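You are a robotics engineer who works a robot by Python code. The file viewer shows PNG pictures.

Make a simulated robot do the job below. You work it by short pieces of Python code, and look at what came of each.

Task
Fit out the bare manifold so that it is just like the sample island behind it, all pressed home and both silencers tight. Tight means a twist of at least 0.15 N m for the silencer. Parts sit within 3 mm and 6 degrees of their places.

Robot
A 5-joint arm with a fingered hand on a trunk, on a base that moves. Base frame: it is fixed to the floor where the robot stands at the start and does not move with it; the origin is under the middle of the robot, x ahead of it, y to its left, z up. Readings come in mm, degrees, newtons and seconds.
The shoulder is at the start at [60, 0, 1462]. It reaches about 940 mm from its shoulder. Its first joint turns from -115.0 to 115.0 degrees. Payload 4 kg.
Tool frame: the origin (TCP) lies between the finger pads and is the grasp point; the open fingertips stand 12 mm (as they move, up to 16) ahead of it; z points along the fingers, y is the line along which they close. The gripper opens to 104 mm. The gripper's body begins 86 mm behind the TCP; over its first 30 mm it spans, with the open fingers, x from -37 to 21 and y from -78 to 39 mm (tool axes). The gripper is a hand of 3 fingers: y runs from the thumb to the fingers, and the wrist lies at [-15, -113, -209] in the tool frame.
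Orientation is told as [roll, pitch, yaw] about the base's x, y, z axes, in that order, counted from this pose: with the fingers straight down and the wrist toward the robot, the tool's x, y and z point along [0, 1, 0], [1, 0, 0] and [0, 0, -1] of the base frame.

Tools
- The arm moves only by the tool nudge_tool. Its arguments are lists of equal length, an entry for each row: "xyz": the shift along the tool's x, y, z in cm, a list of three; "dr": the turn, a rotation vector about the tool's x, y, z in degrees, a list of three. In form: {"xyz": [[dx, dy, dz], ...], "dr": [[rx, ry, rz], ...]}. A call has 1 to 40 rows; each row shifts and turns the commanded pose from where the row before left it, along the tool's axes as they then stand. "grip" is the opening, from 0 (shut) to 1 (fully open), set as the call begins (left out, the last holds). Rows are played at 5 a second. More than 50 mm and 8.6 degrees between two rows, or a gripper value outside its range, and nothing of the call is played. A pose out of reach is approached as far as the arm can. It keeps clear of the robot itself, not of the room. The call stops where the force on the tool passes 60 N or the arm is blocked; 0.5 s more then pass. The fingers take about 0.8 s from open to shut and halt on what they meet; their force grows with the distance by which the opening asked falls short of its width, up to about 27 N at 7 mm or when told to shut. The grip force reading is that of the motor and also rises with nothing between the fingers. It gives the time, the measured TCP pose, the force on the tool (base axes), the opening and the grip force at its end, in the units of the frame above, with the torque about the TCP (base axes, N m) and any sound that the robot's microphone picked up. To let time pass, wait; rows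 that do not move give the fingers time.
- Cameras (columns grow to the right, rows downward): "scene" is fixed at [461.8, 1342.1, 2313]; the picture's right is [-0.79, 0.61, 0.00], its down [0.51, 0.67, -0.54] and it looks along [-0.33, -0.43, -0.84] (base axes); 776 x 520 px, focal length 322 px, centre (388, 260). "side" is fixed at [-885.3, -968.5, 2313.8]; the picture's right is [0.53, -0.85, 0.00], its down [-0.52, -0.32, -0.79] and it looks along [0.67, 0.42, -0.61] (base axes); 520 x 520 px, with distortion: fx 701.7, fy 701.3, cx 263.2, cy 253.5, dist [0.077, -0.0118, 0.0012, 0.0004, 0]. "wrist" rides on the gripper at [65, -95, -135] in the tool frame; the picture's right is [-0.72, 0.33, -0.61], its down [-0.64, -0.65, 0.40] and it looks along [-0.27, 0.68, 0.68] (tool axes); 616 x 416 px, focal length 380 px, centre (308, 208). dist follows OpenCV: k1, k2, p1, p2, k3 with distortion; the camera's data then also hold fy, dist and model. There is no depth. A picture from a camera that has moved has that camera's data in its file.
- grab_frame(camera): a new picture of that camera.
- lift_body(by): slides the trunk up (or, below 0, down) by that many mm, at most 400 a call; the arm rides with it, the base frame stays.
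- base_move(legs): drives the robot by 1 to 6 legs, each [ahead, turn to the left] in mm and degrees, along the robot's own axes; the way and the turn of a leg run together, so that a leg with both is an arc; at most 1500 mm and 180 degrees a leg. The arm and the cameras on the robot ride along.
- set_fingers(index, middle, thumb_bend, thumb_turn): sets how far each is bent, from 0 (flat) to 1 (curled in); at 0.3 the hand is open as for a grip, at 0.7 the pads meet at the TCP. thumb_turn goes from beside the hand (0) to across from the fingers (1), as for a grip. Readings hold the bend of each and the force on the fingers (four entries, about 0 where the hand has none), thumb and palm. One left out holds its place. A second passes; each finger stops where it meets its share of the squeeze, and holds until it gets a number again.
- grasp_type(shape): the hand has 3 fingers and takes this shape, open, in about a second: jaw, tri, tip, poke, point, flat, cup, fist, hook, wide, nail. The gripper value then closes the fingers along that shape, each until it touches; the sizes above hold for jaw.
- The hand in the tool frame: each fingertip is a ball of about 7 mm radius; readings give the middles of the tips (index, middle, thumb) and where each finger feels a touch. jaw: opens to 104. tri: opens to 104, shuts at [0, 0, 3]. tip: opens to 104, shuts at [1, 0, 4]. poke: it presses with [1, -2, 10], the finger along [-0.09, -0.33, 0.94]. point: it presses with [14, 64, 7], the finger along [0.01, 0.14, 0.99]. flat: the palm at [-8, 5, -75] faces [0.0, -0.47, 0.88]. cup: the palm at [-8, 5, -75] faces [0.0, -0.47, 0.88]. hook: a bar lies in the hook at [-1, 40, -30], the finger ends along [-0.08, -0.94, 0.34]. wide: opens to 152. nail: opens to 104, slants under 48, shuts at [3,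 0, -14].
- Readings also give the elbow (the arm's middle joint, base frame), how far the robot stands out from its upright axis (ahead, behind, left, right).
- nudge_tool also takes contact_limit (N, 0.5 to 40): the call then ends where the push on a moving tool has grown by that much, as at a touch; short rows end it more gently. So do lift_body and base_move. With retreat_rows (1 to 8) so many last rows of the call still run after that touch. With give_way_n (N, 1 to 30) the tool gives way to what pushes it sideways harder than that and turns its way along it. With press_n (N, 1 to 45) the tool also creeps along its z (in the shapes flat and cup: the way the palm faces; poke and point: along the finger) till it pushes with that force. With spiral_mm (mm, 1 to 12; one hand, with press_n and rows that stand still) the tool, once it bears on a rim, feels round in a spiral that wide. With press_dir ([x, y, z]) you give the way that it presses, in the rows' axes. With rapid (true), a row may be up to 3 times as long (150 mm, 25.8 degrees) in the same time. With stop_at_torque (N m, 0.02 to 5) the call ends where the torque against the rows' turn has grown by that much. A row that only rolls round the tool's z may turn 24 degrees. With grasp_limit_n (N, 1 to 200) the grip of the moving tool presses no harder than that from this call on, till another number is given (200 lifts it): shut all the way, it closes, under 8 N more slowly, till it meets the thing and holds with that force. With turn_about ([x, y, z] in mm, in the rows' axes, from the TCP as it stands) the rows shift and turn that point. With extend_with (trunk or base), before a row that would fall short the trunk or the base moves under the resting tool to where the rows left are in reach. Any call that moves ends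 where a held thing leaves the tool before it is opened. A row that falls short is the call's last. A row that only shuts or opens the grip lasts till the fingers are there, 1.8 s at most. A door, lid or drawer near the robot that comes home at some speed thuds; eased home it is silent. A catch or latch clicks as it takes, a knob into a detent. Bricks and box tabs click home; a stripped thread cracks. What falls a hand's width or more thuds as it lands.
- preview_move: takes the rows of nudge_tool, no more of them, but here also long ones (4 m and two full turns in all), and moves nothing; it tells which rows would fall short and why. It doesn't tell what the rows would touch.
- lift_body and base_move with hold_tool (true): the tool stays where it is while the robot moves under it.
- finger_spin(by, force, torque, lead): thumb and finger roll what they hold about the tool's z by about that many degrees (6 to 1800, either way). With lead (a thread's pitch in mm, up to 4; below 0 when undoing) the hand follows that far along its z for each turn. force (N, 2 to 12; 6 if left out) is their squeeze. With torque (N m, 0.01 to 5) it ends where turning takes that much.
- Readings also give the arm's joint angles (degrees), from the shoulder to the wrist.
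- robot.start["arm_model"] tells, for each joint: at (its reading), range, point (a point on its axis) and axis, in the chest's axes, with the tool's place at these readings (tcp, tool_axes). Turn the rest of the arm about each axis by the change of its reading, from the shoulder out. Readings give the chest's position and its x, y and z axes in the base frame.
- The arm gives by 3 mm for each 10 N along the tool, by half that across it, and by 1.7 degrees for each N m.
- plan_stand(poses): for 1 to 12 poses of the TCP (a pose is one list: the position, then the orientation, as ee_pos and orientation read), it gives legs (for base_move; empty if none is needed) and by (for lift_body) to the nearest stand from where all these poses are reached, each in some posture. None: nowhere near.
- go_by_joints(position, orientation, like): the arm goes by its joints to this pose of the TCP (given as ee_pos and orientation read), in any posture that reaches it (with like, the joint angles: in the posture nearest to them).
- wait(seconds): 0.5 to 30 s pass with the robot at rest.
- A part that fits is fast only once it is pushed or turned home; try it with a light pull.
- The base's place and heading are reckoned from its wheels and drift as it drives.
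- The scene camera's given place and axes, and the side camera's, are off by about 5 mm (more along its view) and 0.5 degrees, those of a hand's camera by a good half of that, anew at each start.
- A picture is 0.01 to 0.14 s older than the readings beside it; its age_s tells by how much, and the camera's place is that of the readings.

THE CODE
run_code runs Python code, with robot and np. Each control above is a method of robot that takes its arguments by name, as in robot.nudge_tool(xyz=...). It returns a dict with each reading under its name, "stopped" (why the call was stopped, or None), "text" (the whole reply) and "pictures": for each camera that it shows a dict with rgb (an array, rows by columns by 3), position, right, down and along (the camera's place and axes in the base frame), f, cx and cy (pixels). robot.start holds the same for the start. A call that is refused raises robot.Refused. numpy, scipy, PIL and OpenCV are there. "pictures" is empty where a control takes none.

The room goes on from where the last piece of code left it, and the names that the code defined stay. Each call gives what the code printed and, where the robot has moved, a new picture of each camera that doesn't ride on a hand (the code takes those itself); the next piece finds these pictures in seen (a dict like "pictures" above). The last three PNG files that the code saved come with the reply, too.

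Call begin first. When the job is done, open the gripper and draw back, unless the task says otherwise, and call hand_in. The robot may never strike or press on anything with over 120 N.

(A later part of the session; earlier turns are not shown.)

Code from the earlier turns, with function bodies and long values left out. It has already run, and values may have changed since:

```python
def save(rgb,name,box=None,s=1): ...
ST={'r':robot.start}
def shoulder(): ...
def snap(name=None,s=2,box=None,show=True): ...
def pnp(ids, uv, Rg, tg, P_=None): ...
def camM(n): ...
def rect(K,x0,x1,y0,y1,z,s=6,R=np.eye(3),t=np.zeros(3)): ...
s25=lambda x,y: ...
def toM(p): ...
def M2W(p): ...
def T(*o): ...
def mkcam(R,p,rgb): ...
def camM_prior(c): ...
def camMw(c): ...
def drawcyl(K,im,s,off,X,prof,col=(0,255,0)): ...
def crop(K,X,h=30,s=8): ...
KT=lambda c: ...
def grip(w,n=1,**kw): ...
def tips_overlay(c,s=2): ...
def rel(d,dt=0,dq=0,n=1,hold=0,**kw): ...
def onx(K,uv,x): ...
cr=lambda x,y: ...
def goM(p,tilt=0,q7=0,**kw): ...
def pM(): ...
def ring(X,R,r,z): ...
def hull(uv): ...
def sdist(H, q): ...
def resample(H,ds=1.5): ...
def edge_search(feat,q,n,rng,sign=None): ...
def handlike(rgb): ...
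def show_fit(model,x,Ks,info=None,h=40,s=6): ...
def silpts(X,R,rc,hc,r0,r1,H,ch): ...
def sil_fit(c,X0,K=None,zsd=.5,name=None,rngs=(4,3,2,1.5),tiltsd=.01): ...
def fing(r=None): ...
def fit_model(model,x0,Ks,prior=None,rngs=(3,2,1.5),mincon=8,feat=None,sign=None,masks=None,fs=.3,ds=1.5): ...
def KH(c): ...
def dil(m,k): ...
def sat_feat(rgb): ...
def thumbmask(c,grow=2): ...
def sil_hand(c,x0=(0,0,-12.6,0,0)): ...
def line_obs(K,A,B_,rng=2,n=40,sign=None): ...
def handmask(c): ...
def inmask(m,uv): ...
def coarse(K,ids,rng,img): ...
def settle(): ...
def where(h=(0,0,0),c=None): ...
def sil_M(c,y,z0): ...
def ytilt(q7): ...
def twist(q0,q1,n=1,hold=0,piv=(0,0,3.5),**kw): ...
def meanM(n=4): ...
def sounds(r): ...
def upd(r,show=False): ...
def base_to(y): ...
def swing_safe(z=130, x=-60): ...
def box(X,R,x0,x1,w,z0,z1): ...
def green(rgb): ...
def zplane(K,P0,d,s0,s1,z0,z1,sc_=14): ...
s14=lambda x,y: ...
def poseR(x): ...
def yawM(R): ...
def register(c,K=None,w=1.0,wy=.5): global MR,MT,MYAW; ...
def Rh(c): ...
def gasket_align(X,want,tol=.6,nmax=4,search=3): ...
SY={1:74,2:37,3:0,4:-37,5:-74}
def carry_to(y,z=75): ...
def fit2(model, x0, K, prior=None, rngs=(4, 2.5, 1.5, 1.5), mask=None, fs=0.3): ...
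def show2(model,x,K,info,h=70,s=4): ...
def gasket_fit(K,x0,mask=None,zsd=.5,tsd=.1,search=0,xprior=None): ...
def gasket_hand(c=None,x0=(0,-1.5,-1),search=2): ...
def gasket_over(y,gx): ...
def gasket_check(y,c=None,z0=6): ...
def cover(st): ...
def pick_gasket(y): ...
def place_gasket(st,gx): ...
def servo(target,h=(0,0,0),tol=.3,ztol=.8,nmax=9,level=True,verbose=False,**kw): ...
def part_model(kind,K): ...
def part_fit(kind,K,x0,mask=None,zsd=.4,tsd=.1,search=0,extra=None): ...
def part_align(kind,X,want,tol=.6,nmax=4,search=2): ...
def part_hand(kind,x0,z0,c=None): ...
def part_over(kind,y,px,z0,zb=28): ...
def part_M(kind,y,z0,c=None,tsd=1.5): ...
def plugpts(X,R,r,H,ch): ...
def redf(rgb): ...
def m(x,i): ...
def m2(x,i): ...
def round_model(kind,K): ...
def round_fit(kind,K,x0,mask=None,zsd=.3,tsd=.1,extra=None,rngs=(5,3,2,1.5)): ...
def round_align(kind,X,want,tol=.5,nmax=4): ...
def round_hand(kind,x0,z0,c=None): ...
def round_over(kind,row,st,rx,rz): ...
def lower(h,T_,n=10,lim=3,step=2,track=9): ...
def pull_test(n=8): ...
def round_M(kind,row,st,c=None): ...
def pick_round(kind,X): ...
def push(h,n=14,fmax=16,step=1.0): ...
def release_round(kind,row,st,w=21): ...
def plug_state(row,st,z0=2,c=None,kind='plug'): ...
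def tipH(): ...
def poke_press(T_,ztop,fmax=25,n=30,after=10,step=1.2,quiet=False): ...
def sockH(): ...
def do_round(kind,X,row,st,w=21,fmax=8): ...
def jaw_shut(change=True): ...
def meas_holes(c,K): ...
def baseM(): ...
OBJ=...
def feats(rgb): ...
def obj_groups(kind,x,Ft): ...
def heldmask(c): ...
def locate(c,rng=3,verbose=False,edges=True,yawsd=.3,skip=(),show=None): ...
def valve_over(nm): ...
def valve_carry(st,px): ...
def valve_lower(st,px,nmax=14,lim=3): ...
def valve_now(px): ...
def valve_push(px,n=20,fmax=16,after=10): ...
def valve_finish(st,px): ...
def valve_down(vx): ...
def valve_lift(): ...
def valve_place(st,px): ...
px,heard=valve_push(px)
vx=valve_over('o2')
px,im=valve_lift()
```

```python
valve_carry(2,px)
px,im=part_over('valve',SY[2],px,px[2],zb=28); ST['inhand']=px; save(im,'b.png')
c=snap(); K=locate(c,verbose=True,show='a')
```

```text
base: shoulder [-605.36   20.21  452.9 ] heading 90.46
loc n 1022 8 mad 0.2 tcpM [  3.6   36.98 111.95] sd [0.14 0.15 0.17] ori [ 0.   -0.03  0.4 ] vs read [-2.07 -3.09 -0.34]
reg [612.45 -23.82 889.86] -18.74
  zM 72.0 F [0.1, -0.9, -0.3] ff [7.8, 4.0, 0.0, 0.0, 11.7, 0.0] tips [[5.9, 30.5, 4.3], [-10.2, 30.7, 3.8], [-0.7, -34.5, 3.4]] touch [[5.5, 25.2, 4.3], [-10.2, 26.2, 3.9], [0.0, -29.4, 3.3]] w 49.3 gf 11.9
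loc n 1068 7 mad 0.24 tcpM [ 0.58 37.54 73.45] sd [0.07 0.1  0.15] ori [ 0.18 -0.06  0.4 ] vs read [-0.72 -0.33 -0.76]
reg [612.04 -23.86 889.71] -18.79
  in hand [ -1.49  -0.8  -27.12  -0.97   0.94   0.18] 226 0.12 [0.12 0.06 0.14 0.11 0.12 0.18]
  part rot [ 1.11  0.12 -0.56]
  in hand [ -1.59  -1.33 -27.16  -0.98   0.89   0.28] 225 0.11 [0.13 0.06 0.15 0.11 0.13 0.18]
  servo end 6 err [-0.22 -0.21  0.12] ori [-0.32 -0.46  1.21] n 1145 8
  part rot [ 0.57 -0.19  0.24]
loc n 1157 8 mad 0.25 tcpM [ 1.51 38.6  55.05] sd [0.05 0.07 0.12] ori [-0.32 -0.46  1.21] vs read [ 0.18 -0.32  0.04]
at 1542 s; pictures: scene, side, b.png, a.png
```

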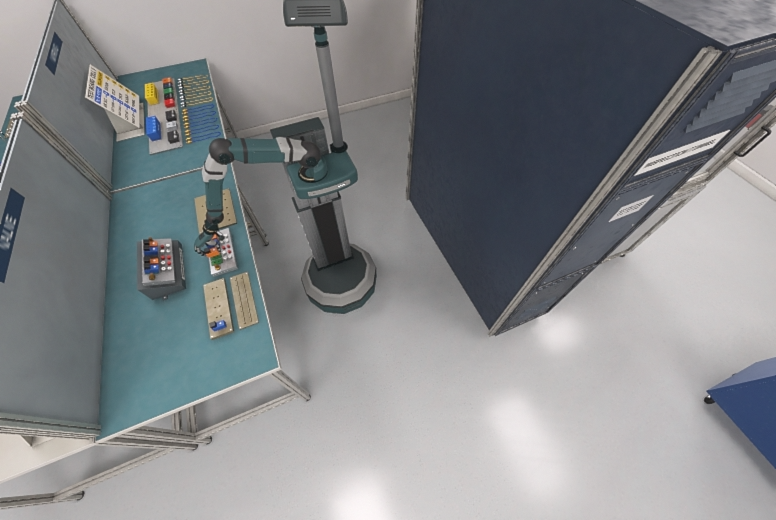

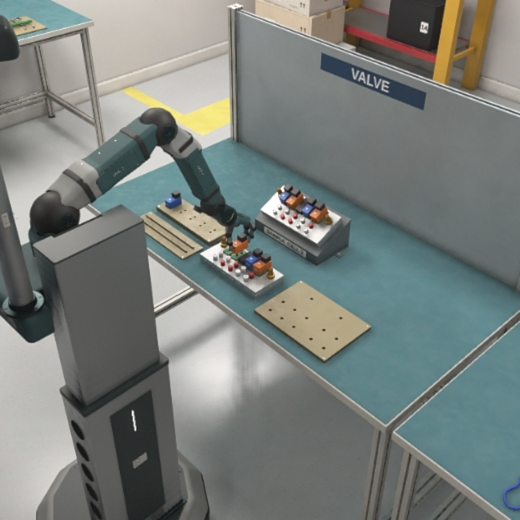

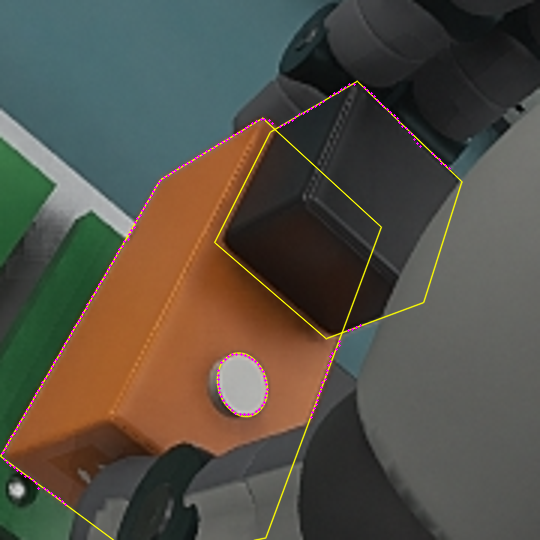

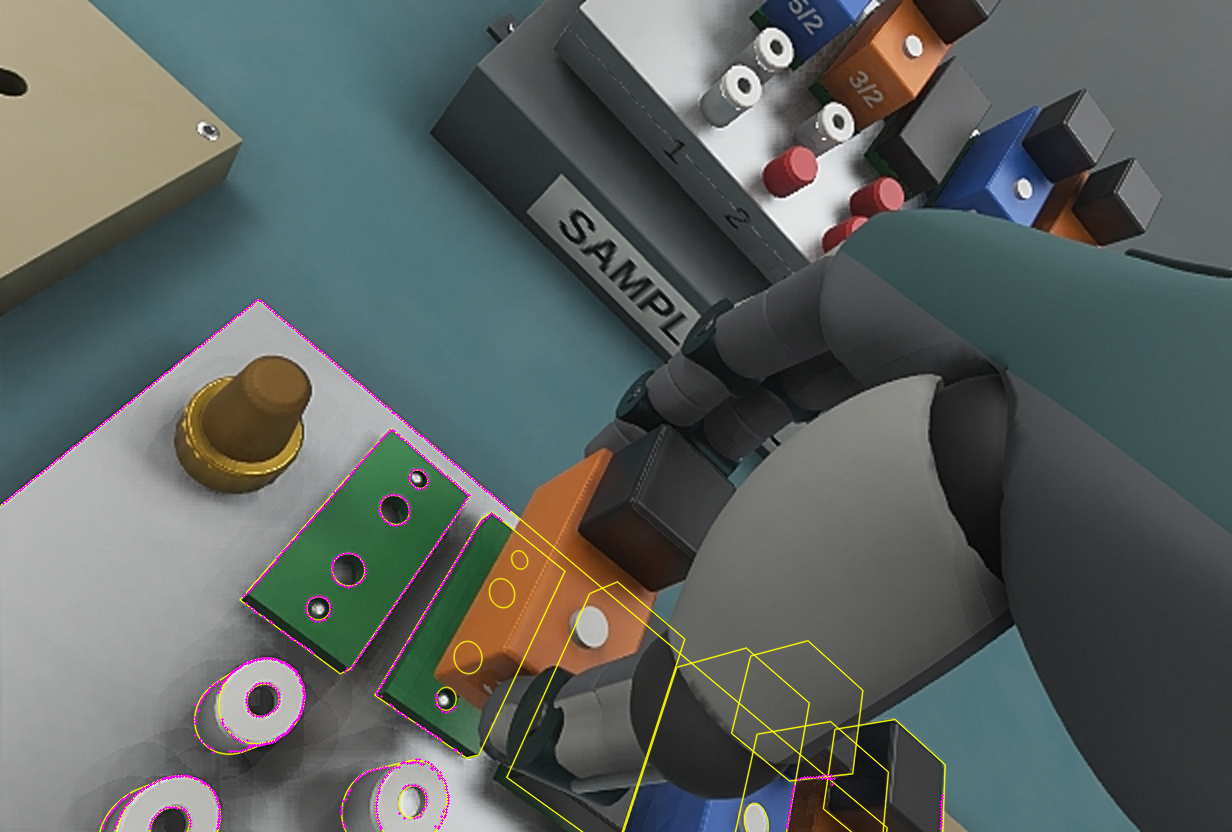

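```python
p,heard,h=valve_lower(2,px); px,p,e,zt=valve_now(px)
if p[2]<15.3 and np.abs(e).max()<2:
    grip(0,2,grasp_limit_n=20); fing()
    px,heard=valve_push(px); print(heard)
    if heard: valve_finish(2,px)
    else: c=snap('a')
else: c=snap('a')
```

```text
at [ 0.22 37.21 15.87] F [-1.01 -0.45 -0.8 ] M [-0.02, -0.04, 0.05] ff [7.0, 4.7, 0.0, 0.0, 11.8, 0.1] w 49.5 n 1151 
  at [ 0.41 37.02 14.49] F [-0.42  0.91 -0.8 ] M [-0.01, -0.03, 0.03] ff [7.0, 4.8, 0.1, 0.1, 11.8, 0.1] w 49.5 n 1159 
  at [-0.36 36.99 11.76] F [-0.06 -0.13 -1.4 ] M [0.01, 0.04, -0.01] ff [7.4, 4.1, 0.1, 0.1, 11.3, 0.0] w 49.2 n 1139 
  at [-0.17 37.04 10.32] F [-0.76  0.69 -1.6 ] M [-0.01, -0.03, -0.03] ff [7.2, 4.1, 0.0, 0.0, 11.3, 0.1] w 49.2 n 1160 
  at [ 0.36 36.02  8.04] F [-0.25 -0.19 -0.5 ] M [0.0, 0.01, 0.0] ff [7.4, 4.0, 0.0, 0.0, 11.4, 0.0] w 49.2 n 1173 
  at [-0.03 36.86  6.36] F [-0.54  0.34 -0.7 ] M [0.02, 0.02, 0.02] ff [7.3, 3.9, 0.0, 0.1, 11.4, 0.0] w 49.2 n 1198 
  at [ 0.15 36.83  4.39] F [ 0.66 -0.09  0.  ] M [0.03, 0.03, -0.02] ff [6.8, 4.1, 0.0, 0.1, 11.2, 0.1] w 48.9 n 1184 
  at [ 0.01 37.51  2.9 ] F [-0.26  0.76  1.5 ] M [-0.03, -0.02, -0.04] ff [6.9, 4.2, 0.0, 0.1, 11.2, 0.0] w 49.1 n 1179 
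  at [ 0.03 37.05  1.76] F [ 0.54 -0.66  3.  ] M [0.03, 0.03, -0.05] ff [6.9, 4.3, 0.0, 0.0, 11.2, 0.0] w 49.1 n 1196 
  base z 13.763421393563661 heard False
  valve [-0.45 37.04 14.17] rot [0.15 0.05 0.19] inhand [ -2.03  -1.21 -26.75] tcp z 40.9 F [-0.54 -0.16  3.15] ff [6.9, 4.3] 11.2
  zM 39.9 F [-0.9, 0.5, 2.6] ff [12.3, 6.8, 0.1, 0.0, 19.2, 0.0] tips [[7.7, 29.8, 3.9], [-10.6, 29.9, 4.7], [-0.5, -35.2, 2.4]] touch [[7.1, 25.4, 4.0], [-10.8, 26.1, 3.9], [0.5, -29.9, 2.3]] w 48.4 gf 20.1
  valve [-0.4  36.85 13.07] rot [0.84 0.11 0.21] inhand [ -1.86  -0.76 -26.59] tcp z 39.7 F [-0.59  0.35  3.23] ff [13.7, 7.2] 21.1
  valve [-0.26 36.85 12.53] rot [0.57 0.26 0.19] inhand [ -1.93  -0.96 -26.71] tcp z 39.2 F [-1.27  0.04  3.96] ff [13.4, 7.1] 21.2
  valve [-0.26 36.97 11.8 ] rot [0.23 0.09 0.2 ] inhand [ -1.78  -1.17 -26.73] tcp z 38.5 F [ 0.04 -0.18  5.39] ff [13.7, 7.5] 21.2
  valve [-0.18 36.79 11.3 ] rot [0.52 0.17 0.24] inhand [ -1.76  -1.09 -26.85] tcp z 38.2 F [0.32 0.14 6.71] ff [13.8, 7.3] 21.3
  valve [-0.21 36.96 11.26] rot [ 0.43  0.2  -0.13] inhand [ -2.2   -1.44 -26.38] tcp z 37.6 F [-1.69  0.72  7.56] ff [12.5, 6.7] 20.3
  valve [-0.17 37.16 10.67] rot [-0.47  0.07 -0.08] inhand [ -2.16  -1.92 -26.5 ] tcp z 37.2 F [-0.2   0.01  9.95] ff [12.8, 7.2] 20.3
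  valve [-0.28 37.   10.86] rot [ 0.26  0.13 -0.19] inhand [ -2.35  -1.48 -26.1 ] tcp z 37.0 F [-0.89  0.79 10.15] ff [12.7, 6.9] 20.6
  valve [-0.22 36.95  8.98] rot [ 0.43 -0.05 -0.04] inhand [ -2.43  -1.48 -26.22] tcp z 35.2 F [-0.7   0.65 11.24] ff [12.7, 7.2] 20.4
  >> {'heard': 'snap'}
  valve [-0.15 36.83  7.37] rot [ 0.79 -0.29  0.  ] inhand [ -2.26  -1.35 -26.3 ] tcp z 33.7 F [-0.12  0.71  8.71] ff [13.1, 7.4] 20.2
  valve [-0.02 36.94  6.39] rot [ 0.11 -0.18 -0.1 ] inhand [ -2.28  -1.66 -26.28] tcp z 32.7 F [-0.46  0.45  9.34] ff [13.0, 7.4] 20.3
  valve [-0.01 36.9   6.42] rot [ 0.4  -0.04 -0.13] inhand [ -2.34  -1.39 -25.95] tcp z 32.4 F [ 0.1   1.27 12.09] ff [13.1, 7.6] 20.4
True
  valve [ 0.02 37.    6.37] rot [ 0.17  0.16 -0.04] inhand [ -2.47  -1.52 -25.67] tcp z 32.1 F [-0.75  0.71 14.64] ff [12.9, 7.4] 21.0
  pull: -5.3 N after 6 steps, zM 34.4
  valve [ 0.01 36.86  6.26] rot [0.42 0.32 0.07] inhand [ -1.71  -0.74 -27.01] tcp z 33.3 F [ 2.31  0.27 -3.19] ff [13.3, 7.8] 19.6
  zM 34.6 F [0.0, -0.8, -0.3] ff [0.0, 0.0, 0.0, 0.0, 0.0, 0.0] tips [[6.2, 40.0, 3.9], [-10.8, 40.3, 4.1], [-0.9, -41.9, 3.2]] touch None w 67.0 gf 0.1
  on manifold [ 0.04 36.94  6.01 -0.08  0.6   0.28] 0.1 261
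at 1577 s; pictures: scene, side, a.png, b.png
```

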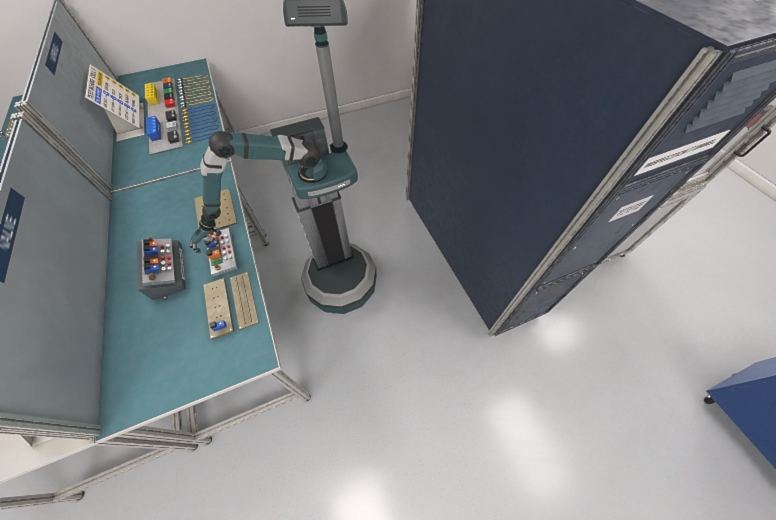

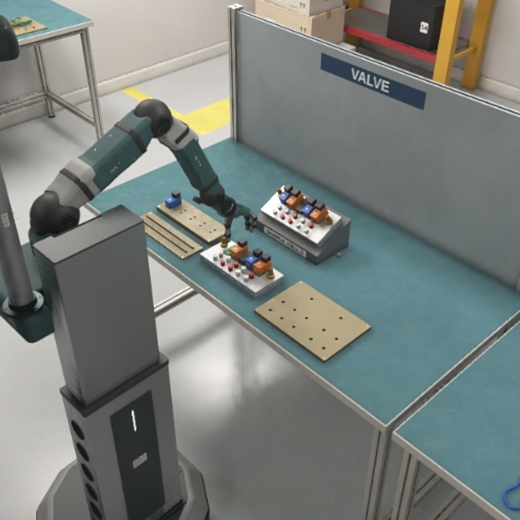

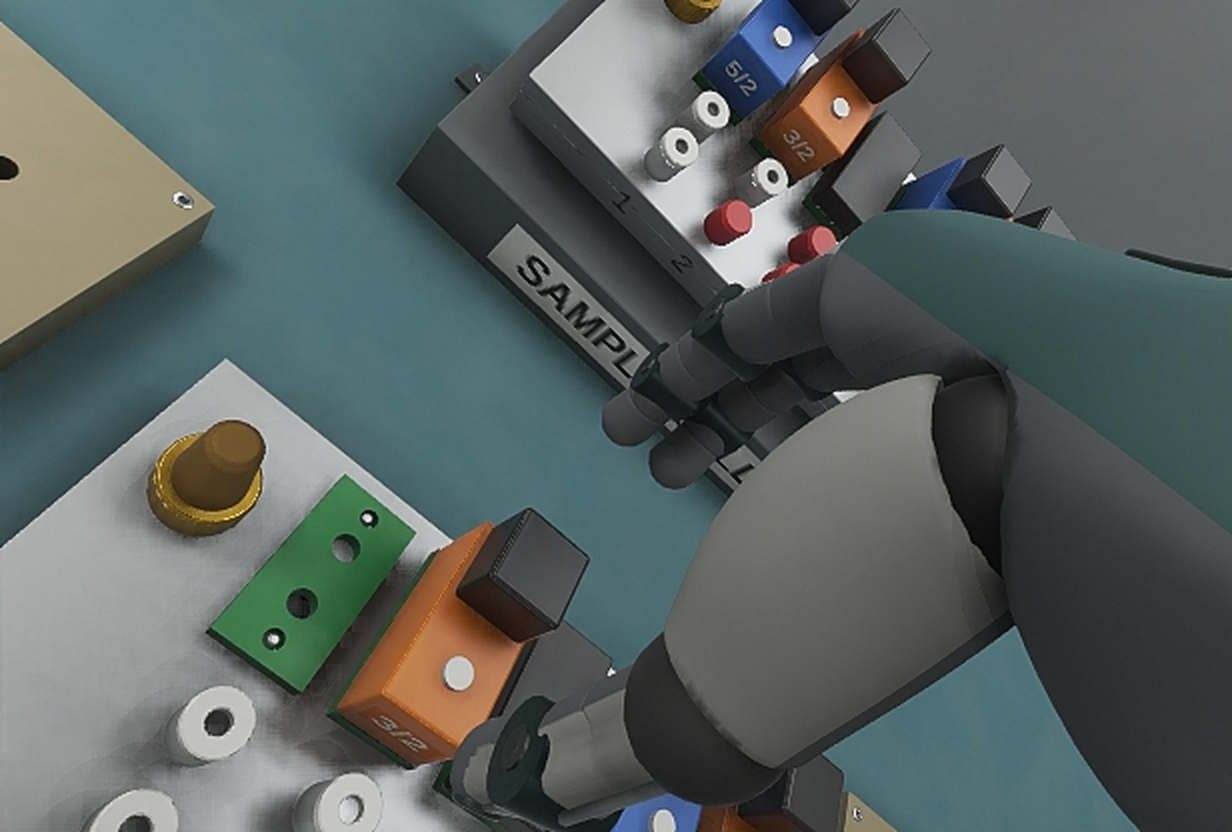

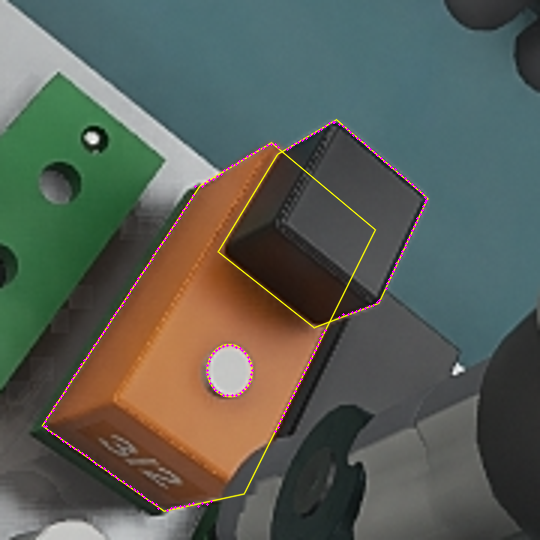

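```python
vx=valve_over('b2')
assert abs(vx[0]-35)<11 and abs(vx[1]-435)<11 and abs(vx[3])<2
X,im=valve_down(vx); px,im=valve_lift(); save(im,'b.png'); c=snap('a')
```

```text
base: shoulder [-605.36  430.03  453.27] heading 90.61
[ 37.36 437.25 -10.15  -0.41   0.01   0.04] 0.11 272 hand yaw -0.6581519043598827
  align [  1.26   4.62 -29.85] dyaw 0.25 272 0.11 z -10.18
  align [-0.41 -0.23  0.44] dyaw 0.23 267 0.11 z -10.56
  align [ -0.25  -0.52 -38.18] dyaw 0.20 264 0.11 z -10.27
  align [-0.82  0.38  0.24] dyaw 0.13 187 0.11 z -10.6
  align [-0.01  0.01  0.39] dyaw 0.27 198 0.15 z -9.58
  zM 16.9 F [0.9, 0.1, 0.7] ff [7.7, 4.4, 0.0, 0.0, 10.7, 0.0] tips [[5.8, 31.8, 3.8], [-10.5, 31.4, 3.8], [-0.5, -34.9, 2.5]] touch [[5.7, 27.3, 4.0], [-10.6, 26.7, 4.5], [-0.6, -29.0, 2.9]] w 50.5 gf 12.5
  in hand [ -0.79  -1.28 -26.58  -0.29   0.07  -0.06] 230 0.16 [0.13 0.07 0.15 0.11 0.12 0.17]
  zM 35.8 F [0.5, 0.2, -1.5] ff [7.2, 4.8, 0.1, 0.2, 11.9, 0.1] tips [[5.8, 31.8, 3.8], [-10.4, 30.6, 3.7], [-0.5, -34.9, 2.5]] touch [[6.0, 26.1, 4.2], [-11.3, 26.3, 3.5], [-0.4, -29.8, 2.8]] w 49.2 gf 12.0
  zM 57.4 F [0.4, -0.4, -1.0] ff [7.2, 4.7, 0.1, 0.1, 11.8, 0.0] tips [[5.8, 31.8, 3.8], [-10.4, 30.6, 3.7], [-0.5, -34.9, 2.5]] touch [[5.7, 26.6, 3.9], [-10.8, 25.9, 4.6], [-0.2, -30.5, 2.6]] w 49.2 gf 12.3
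  in hand [ -1.54  -1.29 -26.79  -0.64   0.44   0.08] 225 0.13 [0.12 0.06 0.14 0.12 0.13 0.18]
at 1595 s; pictures: scene, side, b.png, a.png
```

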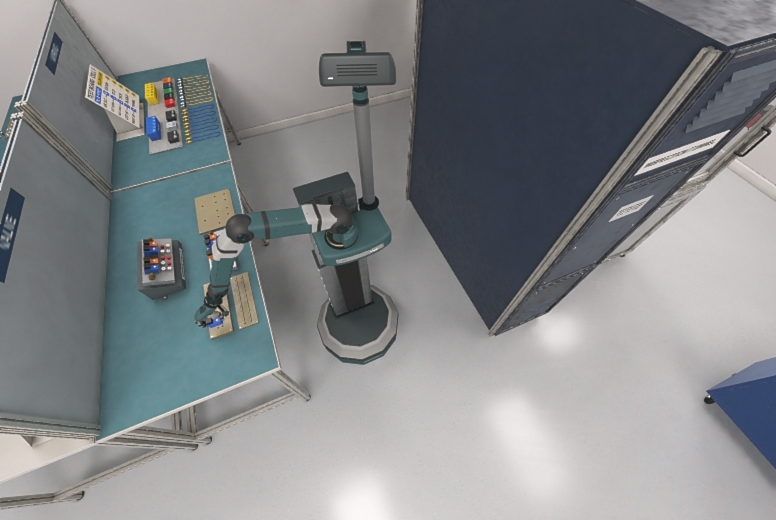

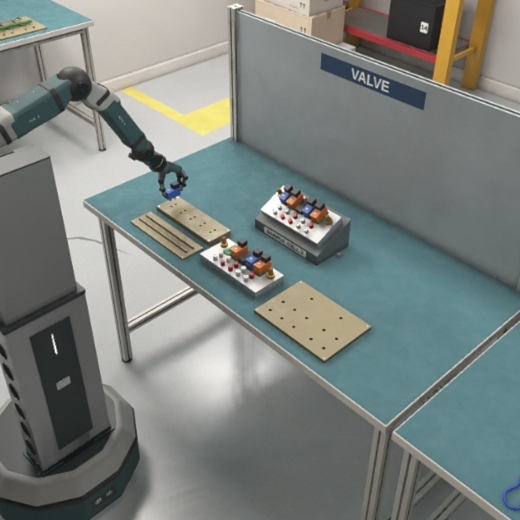

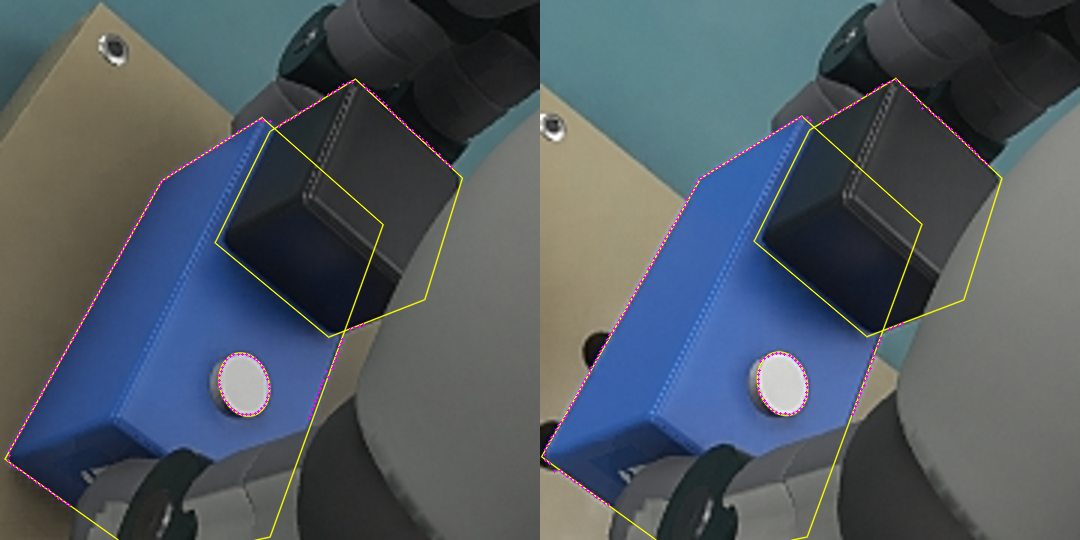

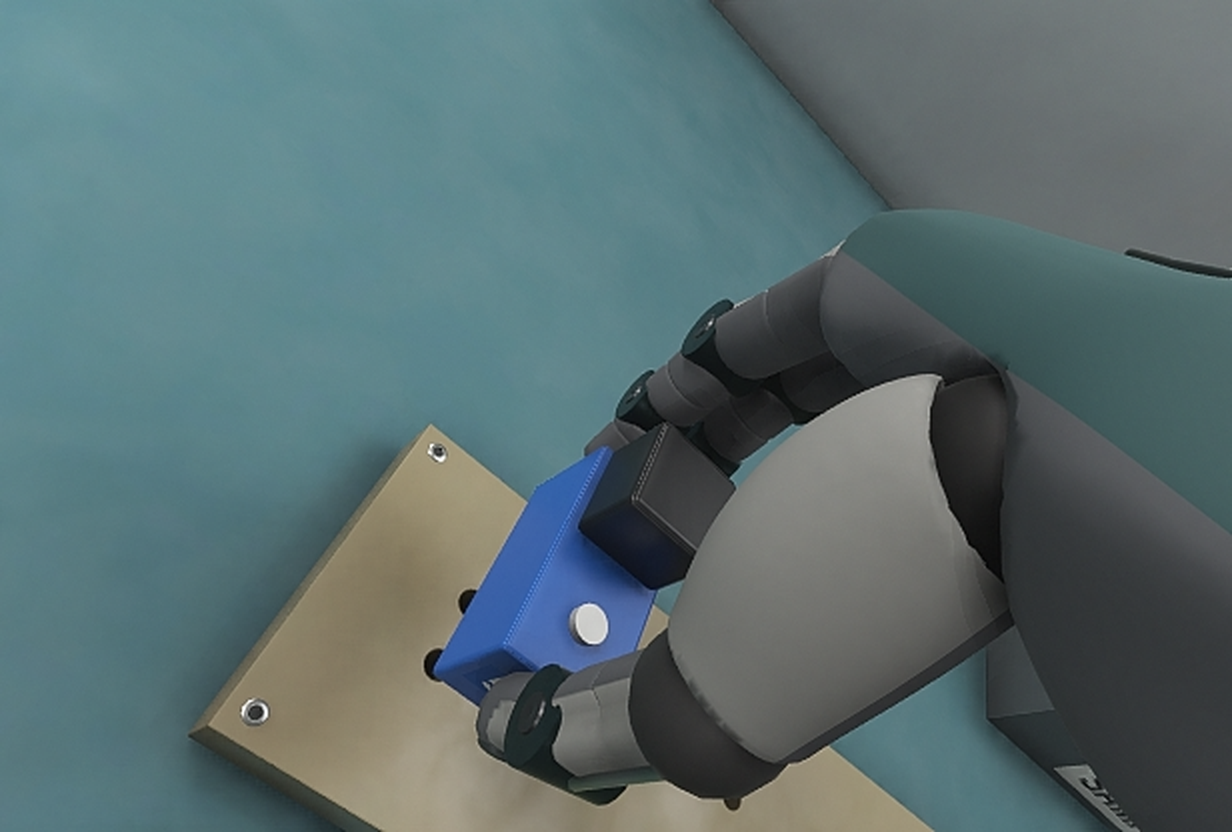

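```python
OBJ_all=dict(OBJ)
for k in ('v4','v5','plate'): OBJ.pop(k)
y=SY[1]-px[1]
rel([0,0,112-pM()[2]],n=5); goM([0,toM(shoulder())[1]+15,112],step=15); base_to(y-15)
c=snap(); K=locate(c,rng=15,verbose=True,yawsd=.8,show='a')
```

```text
base: shoulder [-602.11   51.14  453.23] heading 90.45
loc n 577 4 mad 0.15 tcpM [  3.93  69.   110.83] sd [0.19 0.19 0.24] ori [ 0.05 -0.06  0.2 ] vs read [ 2.13 -3.79  0.44]
at 1601 s; pictures: scene, side, a.png
```

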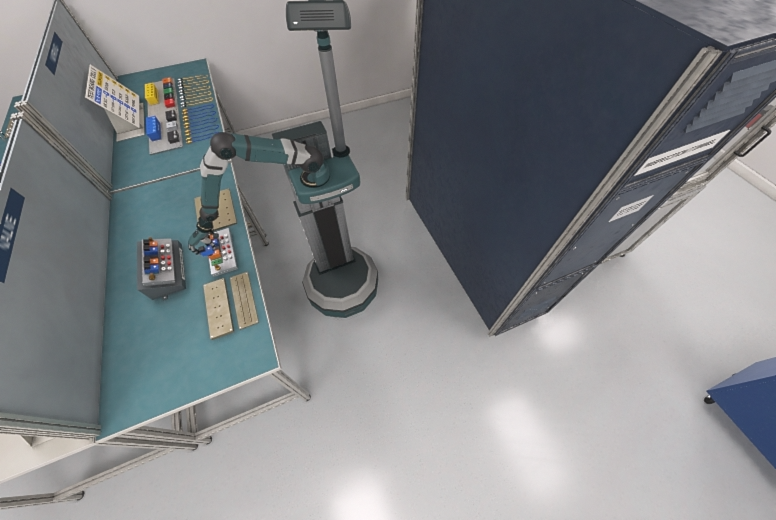

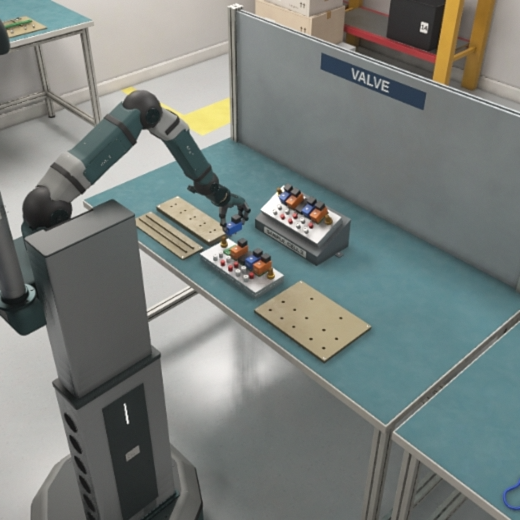

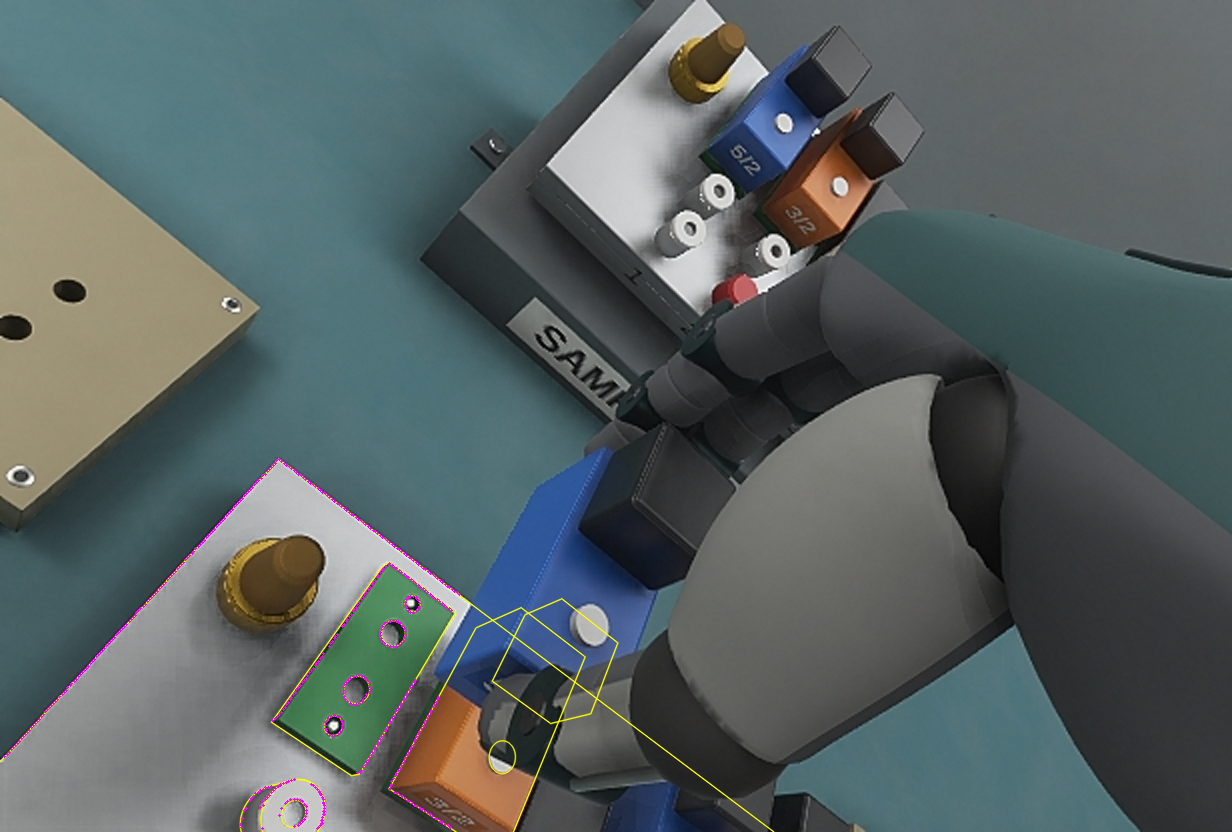

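```python
register(c,K,wy=.8)
if abs(toM(shoulder())[1]-(y-15))>5:
    base_to(y-15); c=snap(); K=locate(c,rng=9,verbose=True,yawsd=.8); register(c,K,wy=.8)
goM([-px[0],y,100],step=10); goM([-px[0],y,72],step=10,contact_limit=3); settle(); fing()
c=snap(); K=locate(c,verbose=True); register(c,K,w=.5,wy=.3)
px,im=part_over('valve',SY[1],px,px[2],zb=28); ST['inhand']=px; save(im,'b.png')
c=snap(); K=locate(c,verbose=True,show='a')
```

```text
reg [612.55 -28.01 889.79] -19.05
base: shoulder [-606.03   59.97  452.26] heading 90.72
loc n 512 4 mad 0.17 tcpM [  3.89  76.53 110.43] sd [0.21 0.19 0.26] ori [ 0.09 -0.16  0.3 ] vs read [0.38 0.77 1.05]
reg [612.99 -27.34 890.  ] -19.18
  zM 72.8 F [-0.5, 0.6, -1.0] ff [7.0, 4.9, 0.1, 0.0, 11.9, 0.1] tips [[6.0, 29.7, 3.6], [-11.2, 30.9, 3.5], [1.0, -34.4, 2.4]] touch [[5.8, 26.0, 4.5], [-11.3, 25.8, 4.1], [0.9, -30.5, 3.2]] w 49.0 gf 11.7
loc n 487 3 mad 0.2 tcpM [ 1.36 74.77 72.38] sd [0.15 0.13 0.22] ori [-0.09 -0.07  0.17] vs read [-1.36 -0.29  0.33]
reg [612.31 -27.25 890.07] -19.18
  in hand [ -1.69  -1.18 -27.    -1.35   0.04   0.11] 222 0.19 [0.13 0.07 0.16 0.12 0.13 0.17]
  part rot [-0.04  0.04 -1.19]
  in hand [ -1.86  -1.2  -26.75  -0.77  -0.28   0.08] 227 0.19 [0.15 0.07 0.16 0.11 0.13 0.19]
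  servo end 2 err [ 0.15  0.08 -0.01] ori [-0.71  0.09  1.17] n 487 3
  part rot [-0.99  0.15  0.4 ]
loc n 492 3 mad 0.24 tcpM [ 1.78 75.7  54.7 ] sd [0.12 0.1  0.19] ori [-0.71  0.09  1.17] vs read [-0.43  0.07  0.69]
at 1607 s; pictures: scene, side, b.png, a.png
```

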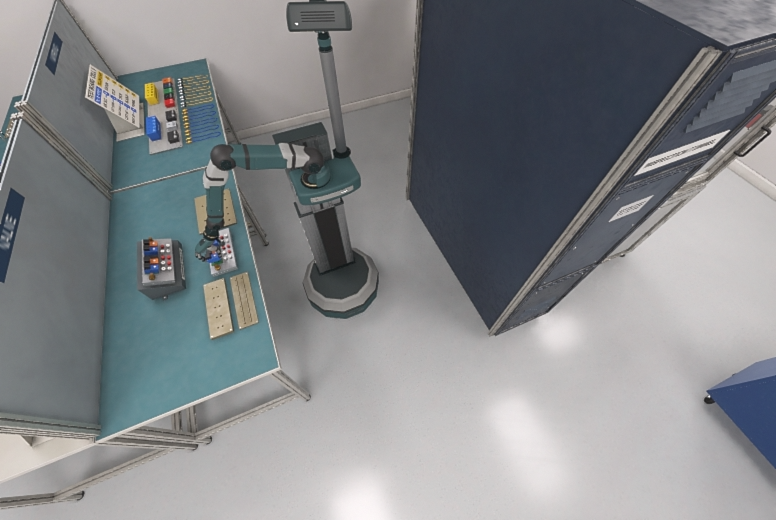

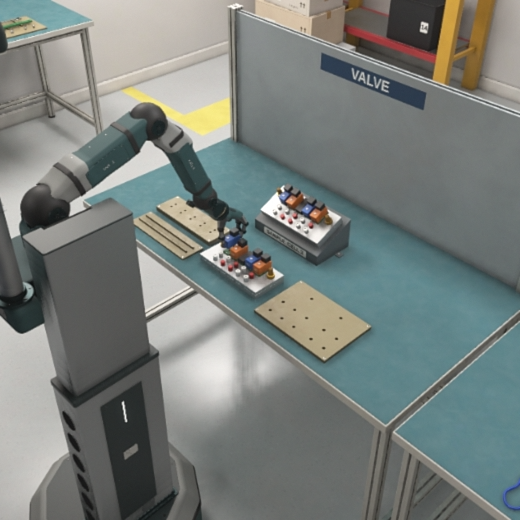

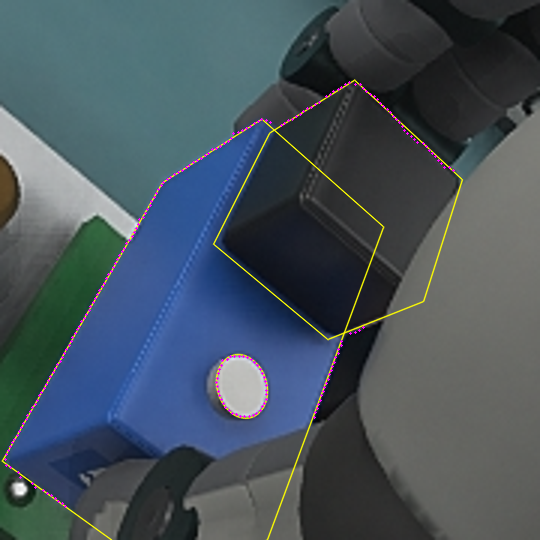

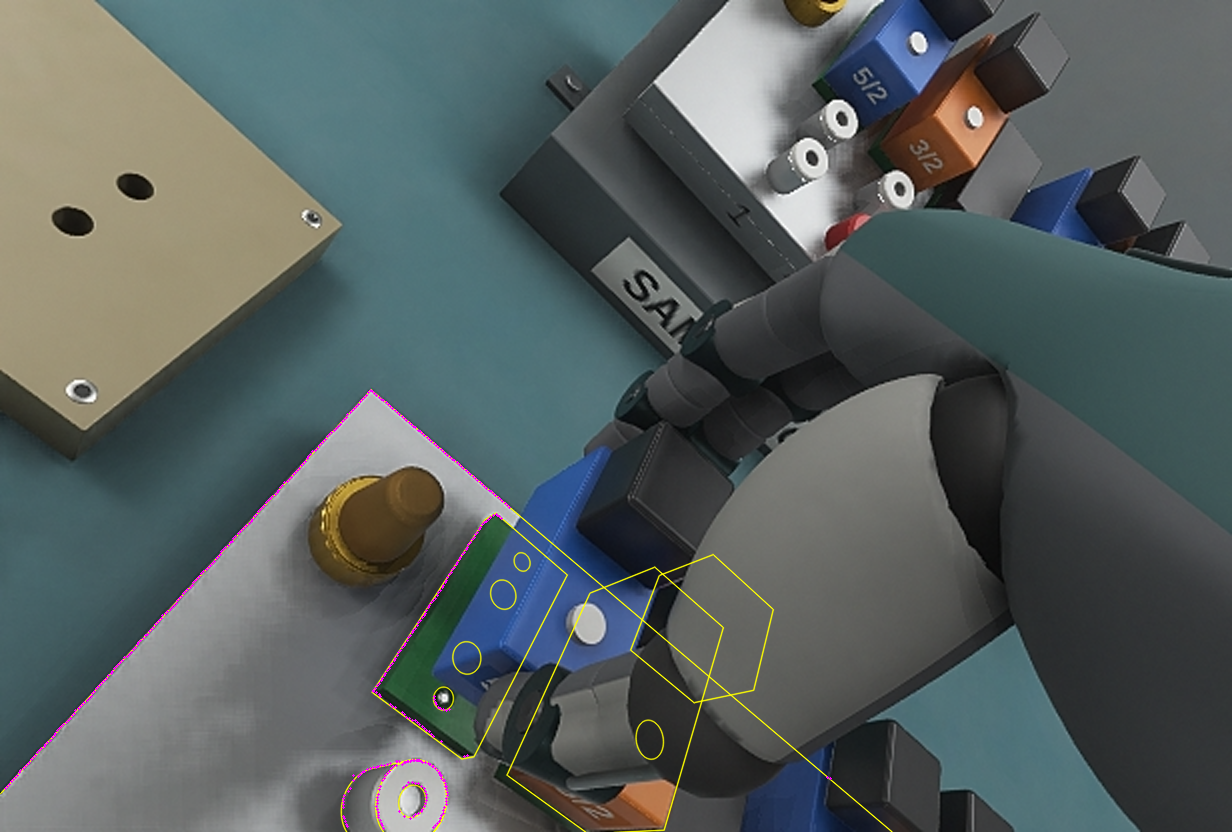

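```python
settle(); fing(); px,p,e,zt=valve_now(px); c=snap('a'); print(ST['r']['clock'], list(OBJ))
```

```text
zM 55.0 F [-0.2, 0.1, -1.2] ff [6.9, 5.5, 0.1, 0.1, 12.4, 0.0] tips [[6.0, 29.7, 3.6], [-11.2, 31.1, 4.9], [-0.1, -35.0, 3.6]] touch [[5.2, 26.2, 4.5], [-10.7, 25.7, 3.9], [-0.3, -30.8, 2.9]] w 49.0 gf 12.1
  valve [-0.21 74.13 28.12] rot [-1.04  0.22  0.43] inhand [ -1.99  -1.19 -26.61] tcp z 54.7 F [-0.05 -0.14 -0.88] ff [6.9, 5.5] 12.4
1607.8 ['r3', 'r5', 'f3', 'f2', 'r1', 'r2', 'r4', 'f1', 'f4', 'f5', 'top', 'g1', 'v2']
at 1608 s; pictures: scene, side, a.png
```

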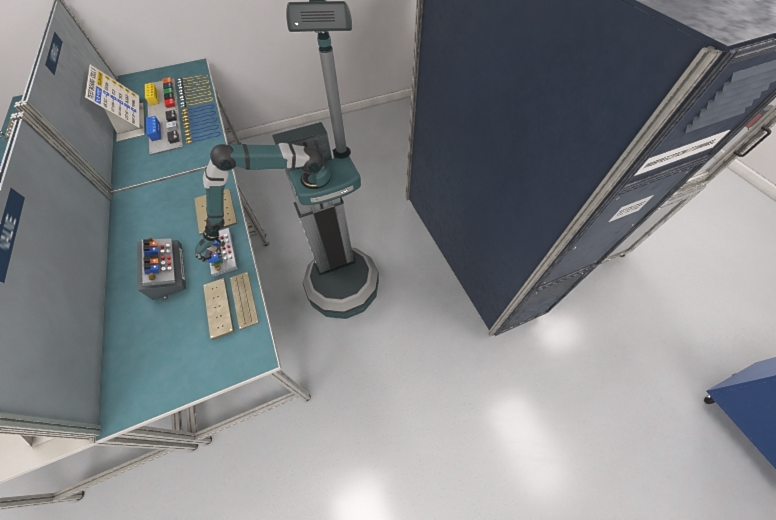

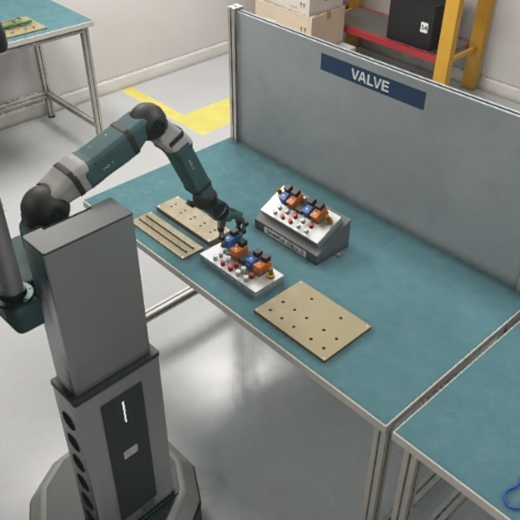

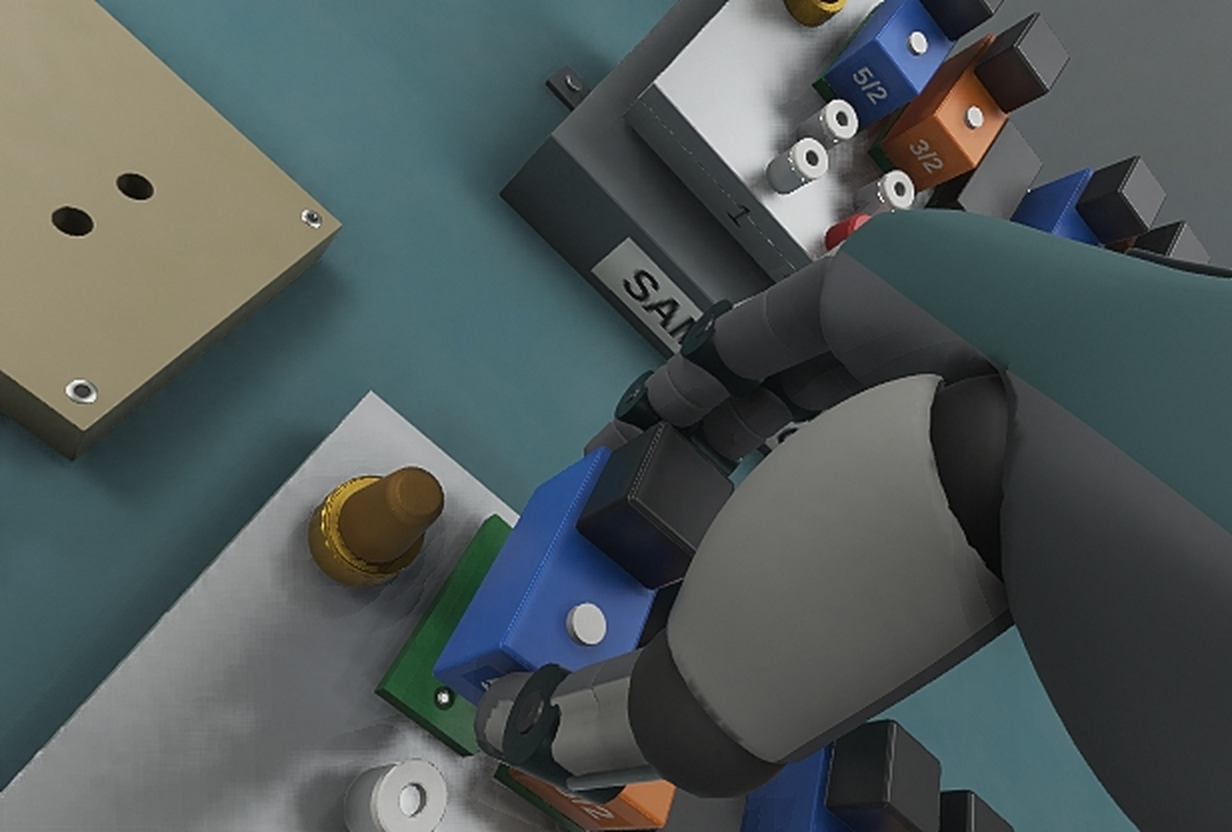

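```python
rel([0,0,0],dq=.7,hold=1); settle(); px,p,e,zt=valve_now(px)
p,heard,h=valve_lower(1,px); px,p,e,zt=valve_now(px)
if p[2]<15.3 and np.abs(e).max()<2:
    grip(0,2,grasp_limit_n=20); fing()
    px,heard=valve_push(px); print(heard)
    if heard: valve_finish(1,px)
    else: c=snap('a')
else: c=snap('a')
```

```text
valve [ 0.25 73.91 28.12] rot [-0.91  0.26  0.8 ] inhand [ -1.82  -1.59 -26.64] tcp z 54.7 F [-0.2   0.28 -1.19] ff [7.1, 5.1] 12.1
  at [ 0.2  73.71 16.12] F [ 0.76 -0.05 -0.8 ] M [-0.03, -0.01, 0.03] ff [7.1, 5.1, 0.1, 0.1, 12.1, 0.0] w 49.0 n 487 
  at [-0.03 73.79 14.32] F [-0.45  0.37 -0.7 ] M [-0.03, 0.01, 0.01] ff [7.1, 5.1, 0.0, 0.0, 12.0, 0.0] w 49.0 n 500 
  at [-0.53 74.1  12.14] F [ 0.02  0.85 -1.3 ] M [0.0, 0.02, -0.05] ff [7.1, 5.0, 0.1, 0.0, 12.1, 0.0] w 49.0 n 476 
  at [ 0.13 74.43 10.24] F [ 0.5   0.39 -1.2 ] M [0.01, -0.04, -0.01] ff [7.2, 5.0, 0.0, 0.0, 12.1, 0.0] w 49.0 n 479 
  at [ 0.24 74.33  8.66] F [ 0.09  0.03 -0.7 ] M [-0.01, 0.01, -0.02] ff [7.4, 4.2, 0.1, 0.1, 11.6, 0.0] w 49.0 n 484 
  at [ 0.53 74.27  6.04] F [-0.16  0.16 -1.  ] M [-0.01, 0.01, 0.03] ff [7.3, 4.3, 0.0, 0.1, 11.6, 0.1] w 49.0 n 488 
  at [-0.78 73.81  4.86] F [-0.31 -0.64 -0.9 ] M [0.03, 0.01, -0.02] ff [7.4, 4.2, 0.0, 0.0, 11.7, 0.0] w 49.0 n 487 
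  at [-0.67 73.55  3.62] F [ 0.2  -0.57 -0.7 ] M [0.01, 0.01, -0.03] ff [7.4, 4.1, 0.1, 0.1, 11.6, 0.1] w 49.0 n 489 
  at [ 0.08 73.84  1.8 ] F [-0.38 -0.13  3.4 ] M [-0.02, 0.04, -0.04] ff [7.3, 4.3, 0.1, 0.1, 11.7, 0.0] w 49.0 n 453 
  at [ 0.06 73.64  1.33] F [-0.38 -0.13  2.6 ] M [0.01, 0.06, 0.01] ff [7.3, 4.2, 0.0, 0.0, 11.9, 0.1] w 49.0 n 463 
  base z 13.326652633984715 heard False
  valve [ 0.03 73.93 13.4 ] rot [-1.04  0.71  0.15] inhand [ -1.89  -1.49 -26.57] tcp z 40.0 F [-0.57  0.43  3.8 ] ff [7.3, 4.2] 11.9
  zM 39.1 F [0.1, 0.2, 3.1] ff [12.7, 7.0, 0.1, 0.1, 19.8, 0.0] tips [[6.0, 29.7, 3.6], [-11.2, 30.2, 4.6], [-0.3, -34.8, 3.4]] touch [[6.0, 26.2, 3.8], [-11.0, 25.6, 4.5], [-0.1, -29.9, 3.2]] w 48.3 gf 19.6
  valve [ 0.35 73.89 11.61] rot [-1.61  0.52  0.21] inhand [ -1.86  -1.78 -26.68] tcp z 38.3 F [-0.14 -0.07  4.21] ff [13.4, 8.2] 21.4
  valve [ 0.16 73.98 11.92] rot [-0.88  0.42  0.11] inhand [ -2.24  -1.27 -25.88] tcp z 37.8 F [-0.53  0.04  5.57] ff [13.2, 7.7] 21.7
  valve [ 0.23 74.06 11.18] rot [-1.54  0.31  0.17] inhand [ -2.17  -1.6  -25.93] tcp z 37.1 F [ 0.07 -0.11  6.02] ff [13.5, 8.1] 21.3
  valve [ 0.1  73.96 11.09] rot [-0.91  0.16  0.08] inhand [ -2.24  -1.28 -25.69] tcp z 36.8 F [-0.34  0.07  7.71] ff [13.5, 7.8] 21.6
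  valve [ 0.48 74.05 10.33] rot [-1.52  0.32  0.2 ] inhand [ -2.29  -1.62 -25.79] tcp z 36.1 F [-0.68 -0.02  9.28] ff [13.1, 7.8] 21.8
  valve [ 0.19 74.01 10.56] rot [-1.12  0.21  0.09] inhand [ -2.39  -1.39 -25.54] tcp z 36.1 F [-1.13  0.17 10.17] ff [13.3, 7.8] 21.8
  valve [ 0.38 74.16 10.31] rot [-1.52  0.31 -0.02] inhand [ -2.43  -1.5  -24.97] tcp z 35.3 F [-1.04  0.79 11.74] ff [12.8, 7.7] 21.7
  >> {'heard': 'snap'}
  valve [ 0.37 74.    7.42] rot [-1.59  0.35 -0.03] inhand [ -2.3   -1.61 -25.11] tcp z 32.5 F [-0.76 -0.57  9.27] ff [12.9, 7.9] 21.2
  valve [ 0.37 73.87  6.52] rot [-1.36  0.44 -0.05] inhand [ -2.34  -1.57 -25.08] tcp z 31.6 F [-1.56  0.27  9.74] ff [12.5, 7.7] 21.6
  valve [ 0.46 73.87  6.37] rot [-1.3   0.23  0.01] inhand [ -2.26  -1.59 -24.98] tcp z 31.3 F [-0.79 -0.54 10.6 ] ff [12.9, 7.8] 21.2
True
  valve [ 0.36 73.74  6.14] rot [-0.35  0.33  0.14] inhand [ -2.2   -1.31 -25.22] tcp z 31.4 F [-0.65 -0.68 12.88] ff [12.7, 7.0] 20.3
  valve [ 0.42 73.74  6.03] rot [-0.1   0.23  0.12] inhand [ -2.34  -1.16 -24.73] tcp z 30.8 F [-1.35 -0.47 16.4 ] ff [12.5, 7.2] 21.1
  pull: -4.1 N after 6 steps, zM 30.9
  valve [ 0.44 73.82  6.02] rot [-0.72  0.22 -0.03] inhand [ -1.6   -1.5  -26.17] tcp z 32.2 F [ 0.25 -2.33 -1.17] ff [12.8, 7.6] 19.5
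  zM 30.6 F [0.1, 0.0, -0.1] ff [0.0, 0.0, 0.1, 0.0, 0.0, 0.0] tips [[6.1, 39.9, 3.4], [-10.9, 41.3, 5.4], [0.1, -41.2, 3.3]] touch None w 67.7 gf 0.1
  on manifold [ 0.07 73.86  6.19 -0.14 -0.61  0.47] 0.12 252
at 1644 s; pictures: scene, side, a.png, b.png
```

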